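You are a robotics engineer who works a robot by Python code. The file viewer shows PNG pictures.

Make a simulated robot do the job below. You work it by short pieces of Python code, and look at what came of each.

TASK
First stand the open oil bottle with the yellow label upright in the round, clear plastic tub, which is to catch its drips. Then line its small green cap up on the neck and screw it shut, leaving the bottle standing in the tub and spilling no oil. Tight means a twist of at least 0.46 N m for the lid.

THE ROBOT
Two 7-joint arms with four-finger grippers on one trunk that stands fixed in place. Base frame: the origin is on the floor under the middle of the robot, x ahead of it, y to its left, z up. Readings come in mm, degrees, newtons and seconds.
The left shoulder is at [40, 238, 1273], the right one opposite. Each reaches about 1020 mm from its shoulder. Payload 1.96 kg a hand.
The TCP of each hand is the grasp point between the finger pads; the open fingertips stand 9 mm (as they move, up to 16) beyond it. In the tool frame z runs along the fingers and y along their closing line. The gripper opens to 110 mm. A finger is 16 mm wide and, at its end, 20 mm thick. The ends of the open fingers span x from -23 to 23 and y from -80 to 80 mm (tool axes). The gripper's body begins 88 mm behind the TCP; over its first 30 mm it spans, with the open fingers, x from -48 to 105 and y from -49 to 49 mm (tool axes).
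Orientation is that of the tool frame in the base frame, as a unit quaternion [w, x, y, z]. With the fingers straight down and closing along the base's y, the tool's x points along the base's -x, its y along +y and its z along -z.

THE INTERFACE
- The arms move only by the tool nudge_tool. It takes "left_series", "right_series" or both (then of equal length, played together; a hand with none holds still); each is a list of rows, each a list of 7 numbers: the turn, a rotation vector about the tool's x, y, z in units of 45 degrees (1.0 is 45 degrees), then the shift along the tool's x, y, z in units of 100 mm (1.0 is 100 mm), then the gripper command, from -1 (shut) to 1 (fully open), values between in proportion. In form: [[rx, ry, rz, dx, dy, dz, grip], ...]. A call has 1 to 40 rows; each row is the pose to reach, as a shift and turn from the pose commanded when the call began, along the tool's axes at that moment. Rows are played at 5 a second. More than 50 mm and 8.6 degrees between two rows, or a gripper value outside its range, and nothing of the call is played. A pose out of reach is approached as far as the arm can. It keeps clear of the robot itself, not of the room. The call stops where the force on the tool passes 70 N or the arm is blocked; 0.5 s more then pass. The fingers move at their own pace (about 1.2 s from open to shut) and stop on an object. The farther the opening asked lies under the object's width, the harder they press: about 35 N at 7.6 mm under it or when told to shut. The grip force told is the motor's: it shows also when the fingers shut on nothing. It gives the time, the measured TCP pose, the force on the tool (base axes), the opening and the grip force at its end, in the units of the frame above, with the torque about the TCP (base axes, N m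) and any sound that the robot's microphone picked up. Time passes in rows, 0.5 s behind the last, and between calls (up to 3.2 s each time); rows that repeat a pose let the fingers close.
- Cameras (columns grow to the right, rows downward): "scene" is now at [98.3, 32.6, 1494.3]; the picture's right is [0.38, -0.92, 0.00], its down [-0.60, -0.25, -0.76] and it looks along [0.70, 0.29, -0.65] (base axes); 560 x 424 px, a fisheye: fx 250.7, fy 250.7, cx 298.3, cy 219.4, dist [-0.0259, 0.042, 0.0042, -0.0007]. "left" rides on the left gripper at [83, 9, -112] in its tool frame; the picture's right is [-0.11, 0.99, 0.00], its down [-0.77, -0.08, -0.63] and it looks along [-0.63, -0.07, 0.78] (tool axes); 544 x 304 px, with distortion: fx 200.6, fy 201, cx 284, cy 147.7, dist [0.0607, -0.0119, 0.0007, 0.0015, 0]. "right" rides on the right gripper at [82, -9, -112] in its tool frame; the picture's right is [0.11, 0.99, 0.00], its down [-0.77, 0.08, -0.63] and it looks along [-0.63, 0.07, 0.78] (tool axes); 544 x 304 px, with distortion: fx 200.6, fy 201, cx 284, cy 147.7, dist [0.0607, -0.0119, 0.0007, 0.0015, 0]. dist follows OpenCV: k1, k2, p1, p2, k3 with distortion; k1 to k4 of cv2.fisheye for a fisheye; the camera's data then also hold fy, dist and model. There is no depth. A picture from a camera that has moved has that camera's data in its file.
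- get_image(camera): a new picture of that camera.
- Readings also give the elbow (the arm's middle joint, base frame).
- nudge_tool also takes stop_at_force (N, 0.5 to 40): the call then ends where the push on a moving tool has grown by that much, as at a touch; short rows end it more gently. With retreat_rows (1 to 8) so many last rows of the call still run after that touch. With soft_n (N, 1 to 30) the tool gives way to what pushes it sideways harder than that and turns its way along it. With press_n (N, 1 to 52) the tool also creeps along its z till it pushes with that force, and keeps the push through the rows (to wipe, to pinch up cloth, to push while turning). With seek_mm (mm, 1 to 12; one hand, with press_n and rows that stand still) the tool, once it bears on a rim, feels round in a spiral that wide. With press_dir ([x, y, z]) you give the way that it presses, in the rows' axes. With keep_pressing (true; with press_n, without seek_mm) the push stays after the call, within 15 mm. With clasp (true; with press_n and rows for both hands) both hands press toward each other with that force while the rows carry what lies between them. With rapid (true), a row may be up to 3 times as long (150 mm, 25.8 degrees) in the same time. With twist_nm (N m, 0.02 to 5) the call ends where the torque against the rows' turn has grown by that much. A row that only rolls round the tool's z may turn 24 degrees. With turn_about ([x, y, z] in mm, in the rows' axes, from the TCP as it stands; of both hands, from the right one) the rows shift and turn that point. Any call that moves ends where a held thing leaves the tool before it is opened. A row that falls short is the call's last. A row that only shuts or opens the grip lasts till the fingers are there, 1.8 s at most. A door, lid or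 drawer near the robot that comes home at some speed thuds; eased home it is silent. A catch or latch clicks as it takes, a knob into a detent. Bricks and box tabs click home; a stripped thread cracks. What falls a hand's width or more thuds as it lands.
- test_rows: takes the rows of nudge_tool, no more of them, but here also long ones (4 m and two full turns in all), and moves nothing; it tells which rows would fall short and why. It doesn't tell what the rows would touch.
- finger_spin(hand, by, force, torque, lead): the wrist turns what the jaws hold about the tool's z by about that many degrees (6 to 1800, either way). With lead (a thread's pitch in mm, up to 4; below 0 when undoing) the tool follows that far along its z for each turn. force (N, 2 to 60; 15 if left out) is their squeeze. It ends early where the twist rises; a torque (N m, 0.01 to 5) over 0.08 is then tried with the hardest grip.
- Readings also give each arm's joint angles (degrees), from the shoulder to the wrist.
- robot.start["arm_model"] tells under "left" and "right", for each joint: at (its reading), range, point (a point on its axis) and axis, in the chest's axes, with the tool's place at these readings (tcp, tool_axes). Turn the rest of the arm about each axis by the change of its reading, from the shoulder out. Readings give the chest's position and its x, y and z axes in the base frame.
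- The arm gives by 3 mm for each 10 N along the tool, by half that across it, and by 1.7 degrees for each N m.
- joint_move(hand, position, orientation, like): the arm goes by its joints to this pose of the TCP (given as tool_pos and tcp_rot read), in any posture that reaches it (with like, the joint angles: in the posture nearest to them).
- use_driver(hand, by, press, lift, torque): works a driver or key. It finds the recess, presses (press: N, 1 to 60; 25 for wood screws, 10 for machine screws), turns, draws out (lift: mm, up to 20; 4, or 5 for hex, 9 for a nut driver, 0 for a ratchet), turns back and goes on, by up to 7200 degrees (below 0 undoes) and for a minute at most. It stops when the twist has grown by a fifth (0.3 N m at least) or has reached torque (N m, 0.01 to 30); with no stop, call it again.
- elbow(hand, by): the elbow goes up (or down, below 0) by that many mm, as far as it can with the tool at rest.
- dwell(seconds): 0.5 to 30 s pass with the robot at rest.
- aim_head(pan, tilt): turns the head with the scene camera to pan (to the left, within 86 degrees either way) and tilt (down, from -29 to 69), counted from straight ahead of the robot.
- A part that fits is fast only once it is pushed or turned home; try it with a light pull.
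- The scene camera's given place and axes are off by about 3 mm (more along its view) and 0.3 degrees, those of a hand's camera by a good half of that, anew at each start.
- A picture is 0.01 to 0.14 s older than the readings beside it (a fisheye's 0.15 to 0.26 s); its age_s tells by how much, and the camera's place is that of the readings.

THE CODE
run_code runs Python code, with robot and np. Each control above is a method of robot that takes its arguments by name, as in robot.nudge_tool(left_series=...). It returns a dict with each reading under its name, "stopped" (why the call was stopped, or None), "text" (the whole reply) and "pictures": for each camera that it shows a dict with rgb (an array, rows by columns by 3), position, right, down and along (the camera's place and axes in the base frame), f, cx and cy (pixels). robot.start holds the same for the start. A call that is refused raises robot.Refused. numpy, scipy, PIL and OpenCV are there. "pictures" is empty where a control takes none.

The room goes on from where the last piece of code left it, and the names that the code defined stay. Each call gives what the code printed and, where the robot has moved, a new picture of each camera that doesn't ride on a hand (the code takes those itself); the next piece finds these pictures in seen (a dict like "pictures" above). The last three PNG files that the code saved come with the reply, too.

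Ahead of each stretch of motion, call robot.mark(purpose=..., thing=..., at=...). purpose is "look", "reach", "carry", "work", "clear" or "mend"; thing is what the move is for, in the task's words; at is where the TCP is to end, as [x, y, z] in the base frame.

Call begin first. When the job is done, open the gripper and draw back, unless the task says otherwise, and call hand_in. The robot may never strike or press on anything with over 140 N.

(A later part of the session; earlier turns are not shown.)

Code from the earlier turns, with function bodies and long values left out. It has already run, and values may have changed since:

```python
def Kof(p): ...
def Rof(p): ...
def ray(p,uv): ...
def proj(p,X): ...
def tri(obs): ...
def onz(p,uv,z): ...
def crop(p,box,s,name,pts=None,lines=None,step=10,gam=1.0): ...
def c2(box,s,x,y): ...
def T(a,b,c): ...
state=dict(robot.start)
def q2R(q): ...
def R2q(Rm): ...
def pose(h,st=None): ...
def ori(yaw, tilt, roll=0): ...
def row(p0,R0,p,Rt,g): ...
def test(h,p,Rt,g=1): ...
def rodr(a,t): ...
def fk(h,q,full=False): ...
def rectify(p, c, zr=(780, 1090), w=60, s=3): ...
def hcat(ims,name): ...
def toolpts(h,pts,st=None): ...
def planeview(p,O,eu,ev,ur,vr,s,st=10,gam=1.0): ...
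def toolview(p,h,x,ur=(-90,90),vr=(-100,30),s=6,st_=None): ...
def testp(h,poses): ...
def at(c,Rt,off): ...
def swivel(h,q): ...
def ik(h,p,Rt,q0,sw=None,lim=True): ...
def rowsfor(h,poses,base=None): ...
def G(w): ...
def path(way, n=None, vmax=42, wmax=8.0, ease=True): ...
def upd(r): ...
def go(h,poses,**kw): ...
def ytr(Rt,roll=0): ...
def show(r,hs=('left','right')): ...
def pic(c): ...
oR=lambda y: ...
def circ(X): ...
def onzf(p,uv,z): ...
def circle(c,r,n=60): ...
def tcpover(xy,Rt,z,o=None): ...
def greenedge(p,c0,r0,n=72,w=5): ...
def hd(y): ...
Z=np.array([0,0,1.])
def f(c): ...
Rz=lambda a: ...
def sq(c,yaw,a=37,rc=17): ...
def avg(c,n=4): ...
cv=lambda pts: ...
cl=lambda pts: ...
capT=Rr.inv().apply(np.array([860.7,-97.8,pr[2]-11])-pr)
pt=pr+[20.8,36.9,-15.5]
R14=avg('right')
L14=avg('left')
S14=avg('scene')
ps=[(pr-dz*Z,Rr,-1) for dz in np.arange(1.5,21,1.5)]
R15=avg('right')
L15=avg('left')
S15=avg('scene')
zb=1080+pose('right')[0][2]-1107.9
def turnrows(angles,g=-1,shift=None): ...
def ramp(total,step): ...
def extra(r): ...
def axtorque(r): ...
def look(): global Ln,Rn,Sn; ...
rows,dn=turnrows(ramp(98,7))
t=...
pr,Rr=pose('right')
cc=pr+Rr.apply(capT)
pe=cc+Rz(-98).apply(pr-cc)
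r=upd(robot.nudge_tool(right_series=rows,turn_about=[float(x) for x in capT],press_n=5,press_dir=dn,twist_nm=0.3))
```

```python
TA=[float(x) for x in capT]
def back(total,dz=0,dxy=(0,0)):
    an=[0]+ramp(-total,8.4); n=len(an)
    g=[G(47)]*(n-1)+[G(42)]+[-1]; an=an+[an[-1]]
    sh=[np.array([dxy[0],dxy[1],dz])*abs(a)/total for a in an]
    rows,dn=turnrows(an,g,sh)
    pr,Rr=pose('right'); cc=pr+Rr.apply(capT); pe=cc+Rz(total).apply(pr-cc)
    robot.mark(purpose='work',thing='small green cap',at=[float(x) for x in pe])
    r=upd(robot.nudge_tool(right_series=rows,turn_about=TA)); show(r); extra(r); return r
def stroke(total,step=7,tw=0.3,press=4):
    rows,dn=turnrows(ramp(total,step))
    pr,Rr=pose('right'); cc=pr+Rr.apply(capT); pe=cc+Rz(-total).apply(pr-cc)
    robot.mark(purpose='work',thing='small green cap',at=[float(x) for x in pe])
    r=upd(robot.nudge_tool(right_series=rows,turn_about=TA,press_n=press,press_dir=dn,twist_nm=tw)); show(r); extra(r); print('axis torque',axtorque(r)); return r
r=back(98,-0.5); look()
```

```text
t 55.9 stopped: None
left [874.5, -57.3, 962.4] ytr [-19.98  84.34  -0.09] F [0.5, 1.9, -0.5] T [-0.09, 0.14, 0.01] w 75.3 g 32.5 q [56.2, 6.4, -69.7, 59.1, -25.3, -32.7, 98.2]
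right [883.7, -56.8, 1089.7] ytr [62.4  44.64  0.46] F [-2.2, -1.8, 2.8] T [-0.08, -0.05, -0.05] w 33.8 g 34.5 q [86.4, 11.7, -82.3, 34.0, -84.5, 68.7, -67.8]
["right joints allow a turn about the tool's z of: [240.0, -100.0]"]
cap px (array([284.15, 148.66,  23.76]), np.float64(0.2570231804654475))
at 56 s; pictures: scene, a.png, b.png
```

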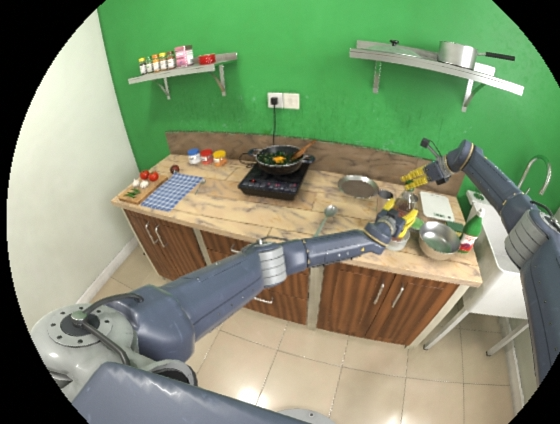

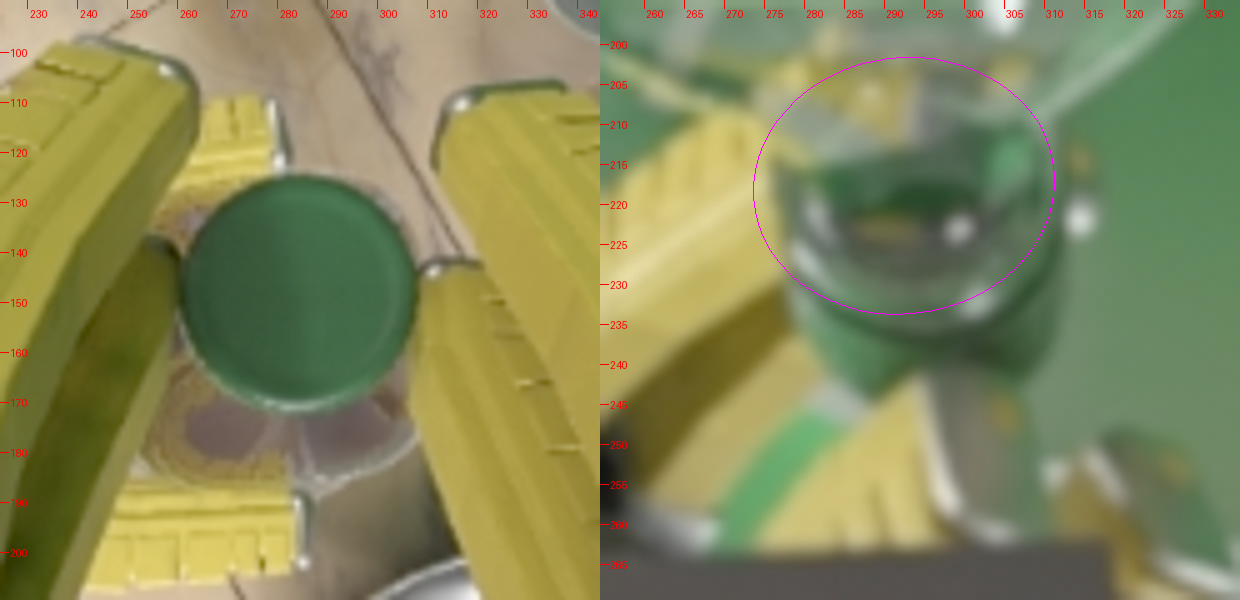

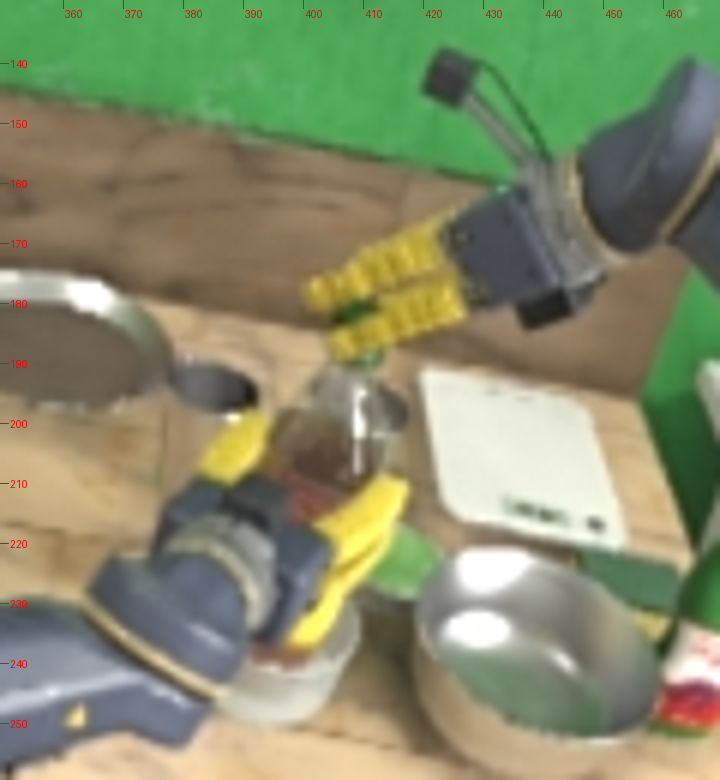

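```python
r=stroke(98,7); look()
```

```text
t 59.4 stopped: None
left [874.4, -57.9, 962.4] ytr [-19.97  84.31   0.07] F [0.7, -1.6, 0.2] T [0.02, 0.0, -0.03] w 75.3 g 33.0 q [56.1, 6.3, -69.7, 59.0, -25.9, -32.5, 98.3]
right [886.0, -62.9, 1089.2] ytr [-35.96  44.6    0.05] F [-0.8, 1.0, 5.3] T [-0.02, 0.08, -0.01] w 33.8 g 34.6 q [94.4, -5.2, -110.7, 37.6, -141.3, 88.0, 61.0]
["right joints allow a turn about the tool's z of: [110.0, -240.0]"]
axis torque [-0.008, -0.02]
cap px (array([284.42, 148.71,  23.67]), np.float64(0.3912971695770817))
at 59 s; pictures: scene, a.png, b.png
```

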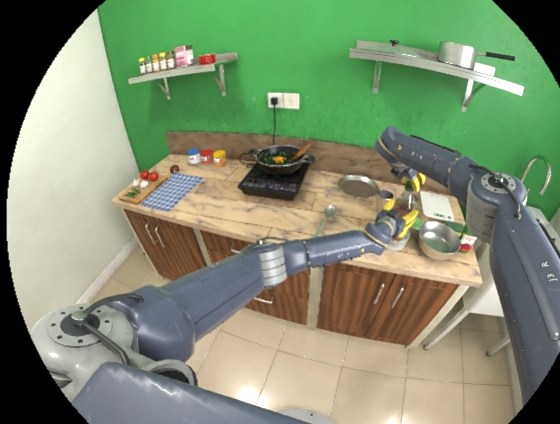

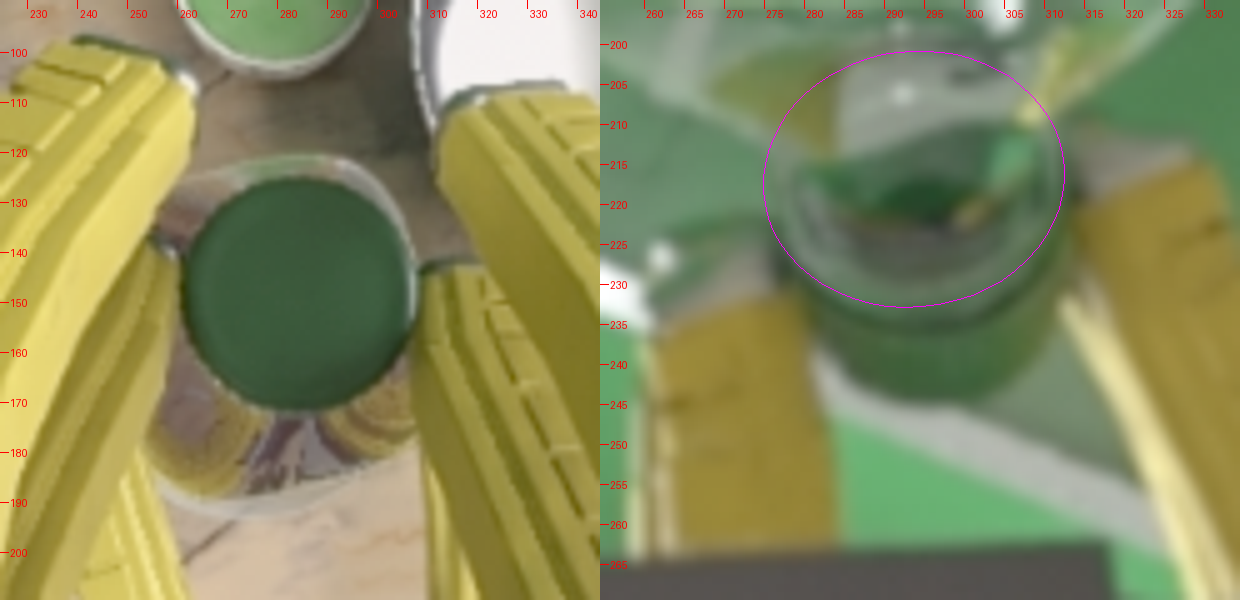

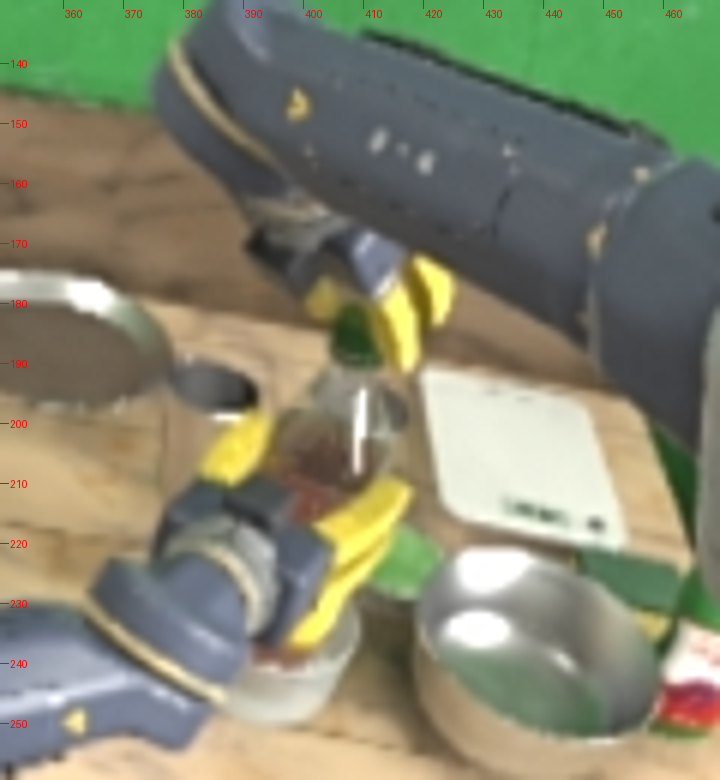

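```python
r=back(98,0.3)
c,_=circ(greenedge(pic('right'),(283,150),23.7)); print(c)
if r['stopped'] is None and 32<r['right_gripper_width']<37 and abs(c[1]-149.5)<3:
    r=stroke(98,5.5)
look()
```

```text
t 64.0 stopped: None
left [873.9, -56.6, 965.0] ytr [-19.91  84.35  -0.17] F [0.1, 2.2, 0.0] T [-0.15, 0.01, 0.02] w 75.3 g 32.8 q [56.1, 6.4, -69.6, 59.2, -25.6, -32.6, 98.3]
right [884.0, -55.6, 1087.9] ytr [61.71 44.67 -0.35] F [0.3, -2.4, 2.5] T [-0.14, -0.1, -0.03] w 33.8 g 34.3 q [86.6, 12.1, -83.6, 35.2, -83.2, 67.3, -67.1]
["right joints allow a turn about the tool's z of: [240.0, -100.0]"]
[284.19 148.82  23.84]
t 67.1 stopped: stopped in row 13 (right hand): the torque grew by the amount asked; the commanded pose is now the measured one
left [873.6, -56.9, 964.9] ytr [-19.72  84.56   0.04] F [0.2, -0.4, 0.2] T [-0.2, 0.01, 0.24] w 75.3 g 33.2 q [55.9, 6.2, -69.4, 59.1, -26.0, -32.9, 98.4]
right [887.0, -58.8, 1087.2] ytr [ 4.43 44.56  0.1 ] F [-0.2, 0.3, 2.0] T [0.14, 0.01, -0.3] w 33.8 g 34.3 q [94.8, 12.7, -104.5, 62.7, -134.4, 60.9, 44.5]
["right joints allow a turn about the tool's z of: [150.0, -230.0]", 'stopped in row 13 (right hand): the torque grew by the amount asked; the commanded pose is now the measured one']
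axis torque [-0.298, 0.243]
cap px (array([284.12, 149.08,  23.78]), np.float64(0.42163590642013404))
at 67 s; pictures: scene, a.png, b.png
```

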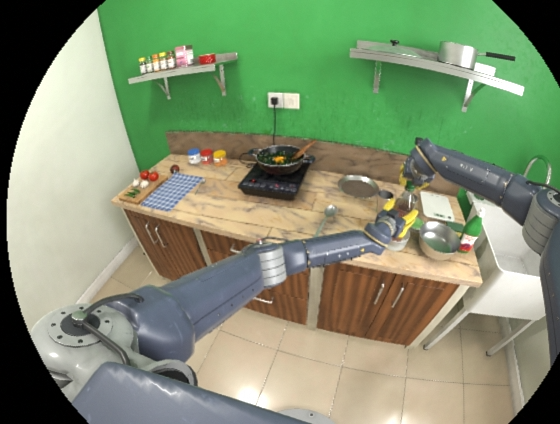

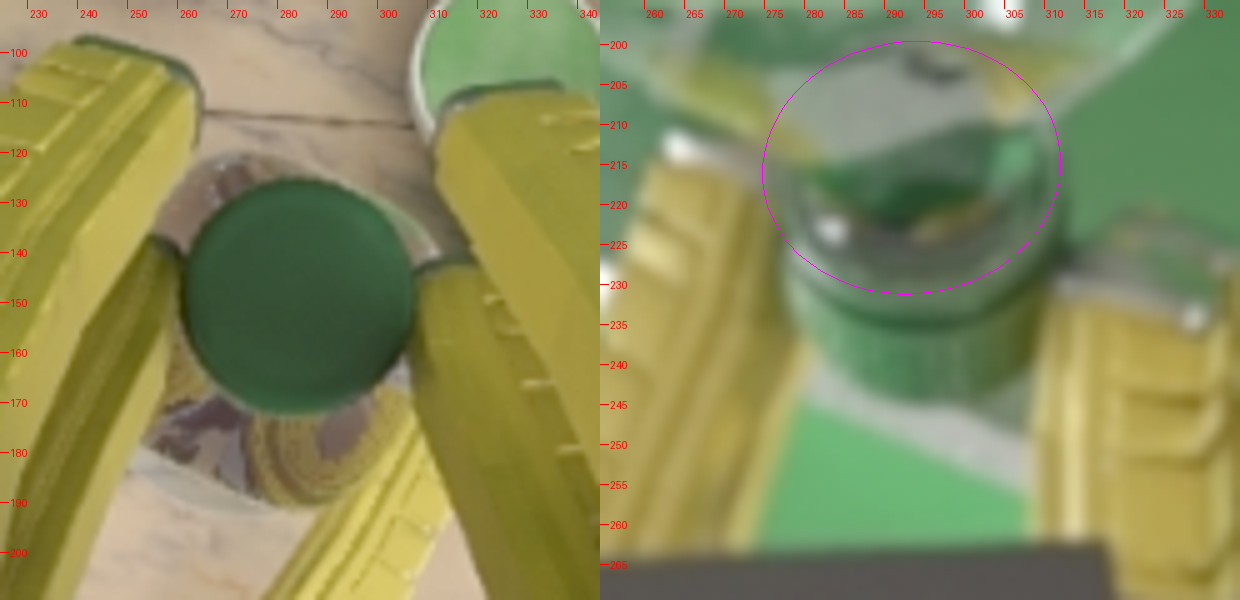

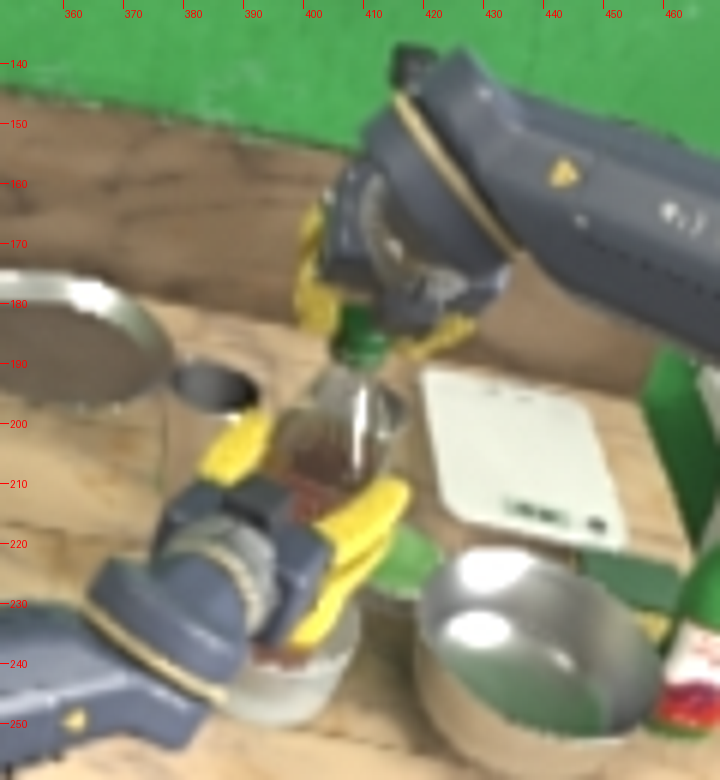

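```python
r=stroke(9,2,tw=1.2,press=3)
```

```text
t 68.9 stopped: None
left [873.6, -57.9, 964.4] ytr [-21.29  84.52   0.21] F [0.0, -0.3, 0.9] T [-0.04, -0.01, -0.58] w 74.5 g 32.6 q [56.3, 6.7, -70.0, 59.2, -26.4, -31.0, 98.3]
right [885.3, -61.1, 1086.7] ytr [-3.96 44.69 -0.86] F [0.0, -0.3, 3.2] T [-0.2, 0.11, 0.55] w 33.8 g 35.0 q [95.6, 10.0, -106.5, 61.0, -137.9, 66.6, 50.7]
["right joints allow a turn about the tool's z of: [140.0, -240.0]"]
axis torque [0.549, -0.577]
at 69 s; pictures: scene
```

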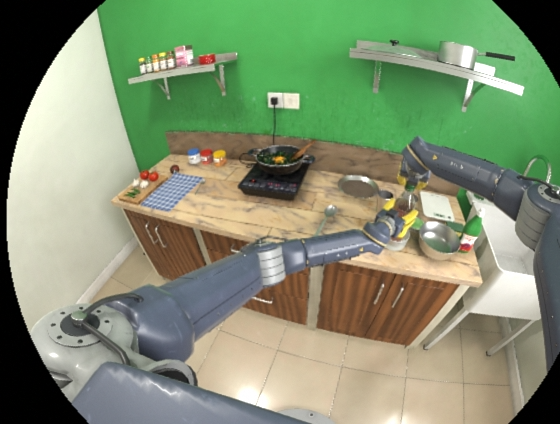

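```python
r=stroke(5,1.7,tw=0.7,press=3); look()
```

```text
t 70.0 stopped: None
left [873.5, -57.5, 964.4] ytr [-21.21  84.53   0.13] F [-0.7, -1.7, 0.6] T [-0.03, -0.05, -0.61] w 74.5 g 33.1 q [56.2, 6.8, -69.9, 59.2, -26.6, -30.8, 98.4]
right [885.6, -61.0, 1086.6] ytr [-8.98 44.61 -1.3 ] F [0.5, -1.3, 3.2] T [-0.12, 0.05, 0.61] w 33.8 g 34.7 q [95.8, 8.1, -107.5, 59.1, -138.9, 69.9, 53.4]
["right joints allow a turn about the tool's z of: [130.0, -240.0]"]
axis torque [0.606, -0.593]
cap px (array([284.28, 150.13,  23.85]), np.float64(0.43266478343833104))
at 70 s; pictures: scene, a.png, b.png
```

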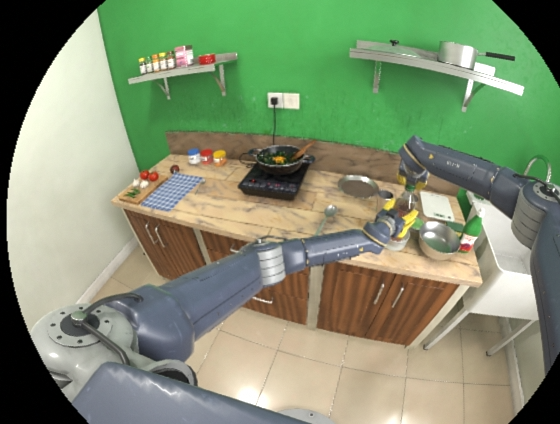

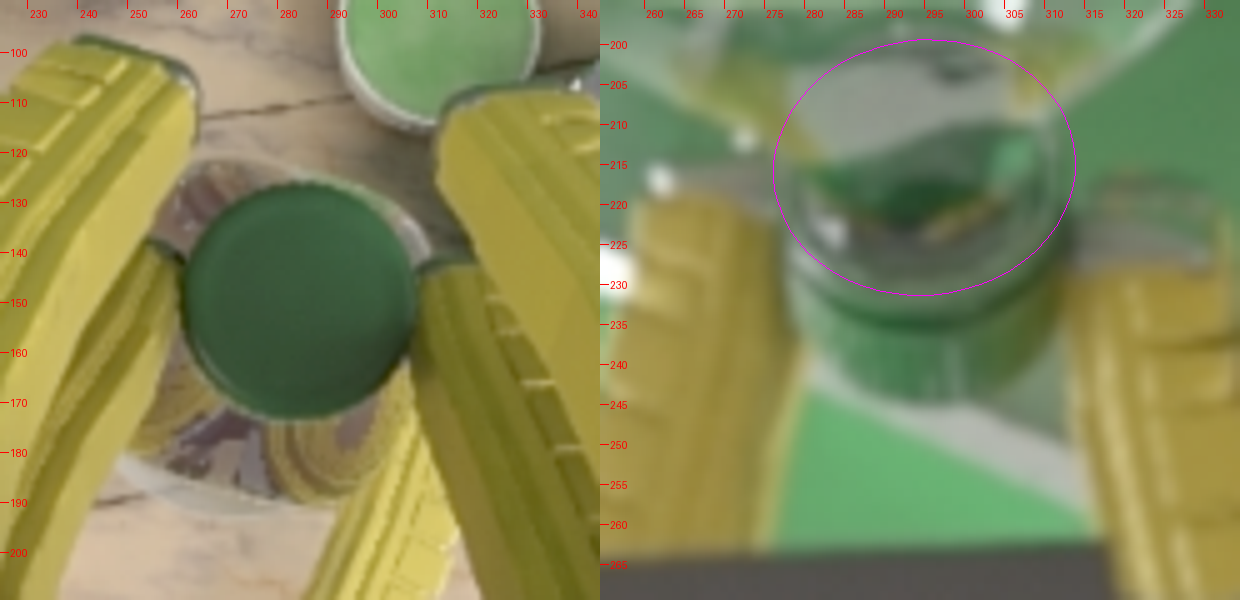

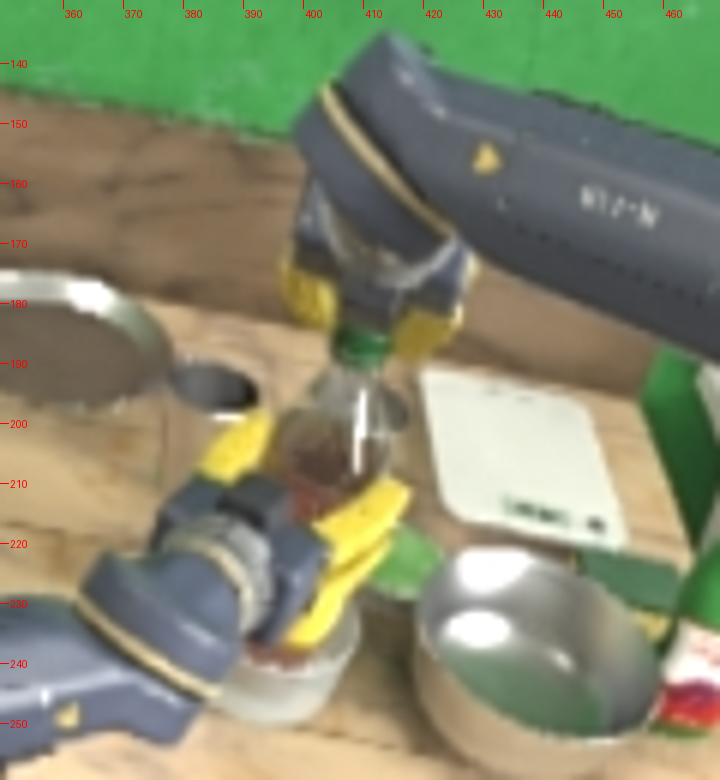

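```python
pr,Rr=pose('right'); pl,Rl=pose('left')
er=pr+Rr.apply([0,0,-130])+[0,-50,0]; el=pl+Rl.apply([0,0,-150])+[0,0,10]
a=path([(pr,Rr,G(60)),(pr+Rr.apply([0,0,-45]),Rr,G(75)),(er,Rr,1)],n=11,vmax=30)
b=path([(pl,Rl,G(102)),(pl+Rl.apply([0,0,-60]),Rl,1),(el,Rl,1)],n=11,vmax=30)
psr=[(pr,Rr,G(52)),(pr,Rr,G(60))]+a; psl=[(pl,Rl,-1),(pl,Rl,G(102))]+b
kw=dict(left_series=rowsfor('left',psl),right_series=rowsfor('right',psr))
t=robot.test_rows(**kw)['text']; print(len(a),len(b),t)
if 'every' in t:
    robot.mark(purpose='clear',thing='oil bottle and its small green cap',at=[float(x) for x in er])
    r=upd(robot.nudge_tool(**kw)); show(r); extra(r)
    Rn=avg('right'); Ln=avg('left'); Sn=avg('scene')
    hcat([rectify(Ln,(882,-60.2),(880,1110),60,4),rectify(Ln,(882,-60.2),(1030,1105),35,12)],'a.png')
    crop(Sn,(340,150,470,270),7,'b.png',lines=[proj(Sn,circle([883,-60.3,854],61.5))])
    crop(Rn,(0,0,544,304),2,'c.png',step=50)
```

```text
11 11 every row is in reach
t 74.1 stopped: None
left [735.2, -6.3, 989.4] ytr [-20.22  84.37   0.15] F [-0.4, 0.0, 0.7] T [0.02, 0.02, 0.03] w 109.4 g 0.1 q [47.5, 22.2, -69.5, 97.6, -10.4, -55.1, 91.0]
right [795.5, -96.1, 1177.6] ytr [-9.55 44.82 -0.37] F [-0.8, -0.4, -0.2] T [-0.03, 0.02, 0.0] w 108.8 g 0.6 q [108.0, 19.1, -109.0, 85.8, -141.0, 82.2, 60.9]
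["left joints allow a turn about the tool's z of: [340.0, -150.0]", "right joints allow a turn about the tool's z of: [130.0, -250.0]"]
at 74 s; pictures: scene, a.png, b.png, c.png
```

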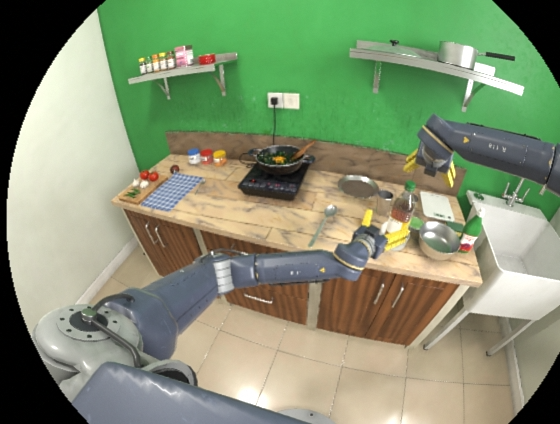

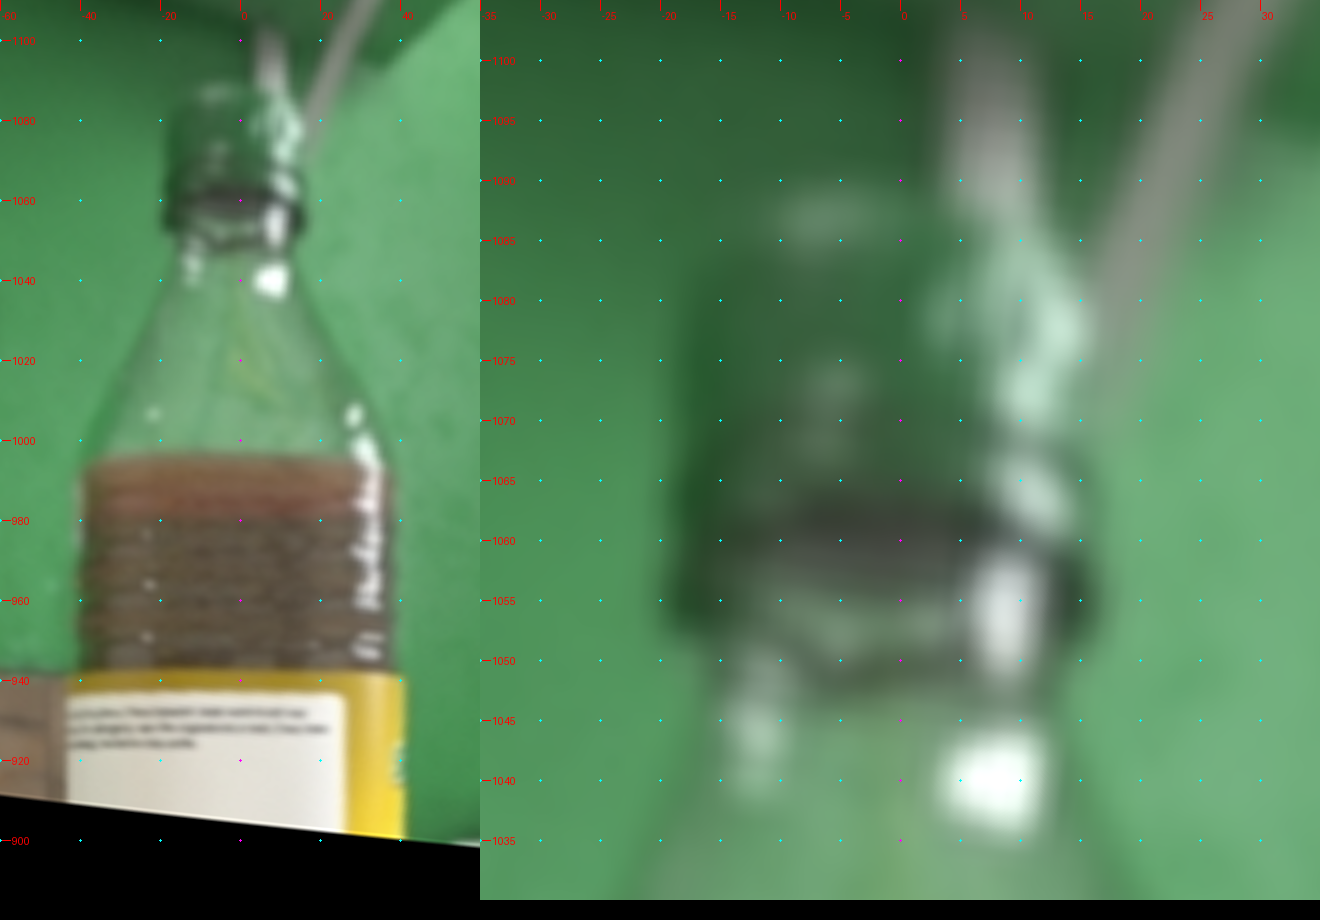

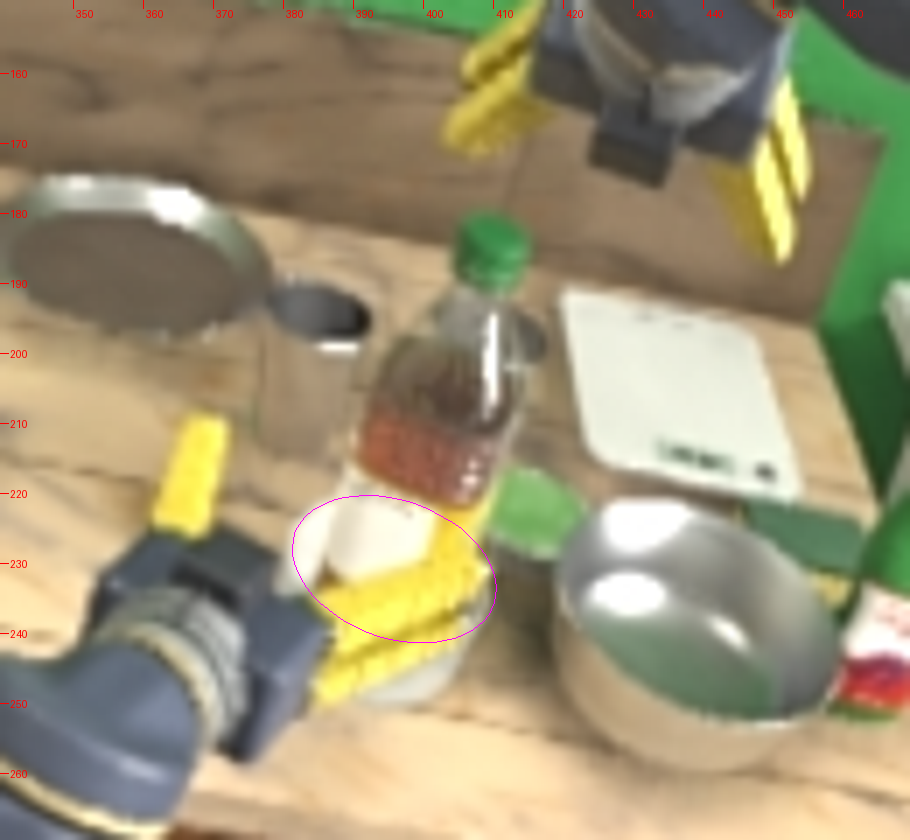

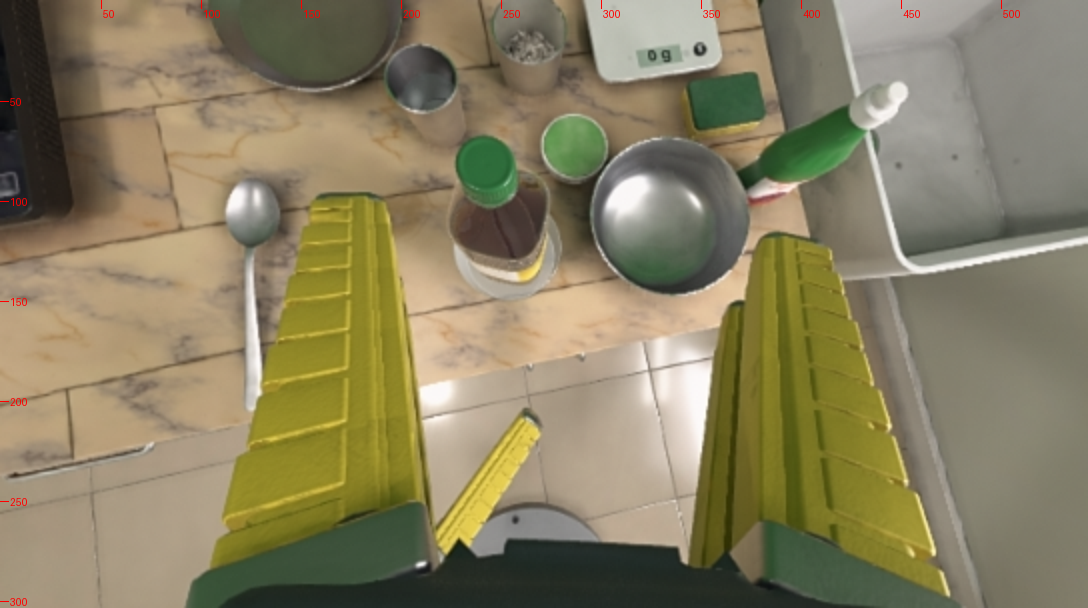

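Request:
hand_in()

```text
Handed in.
```

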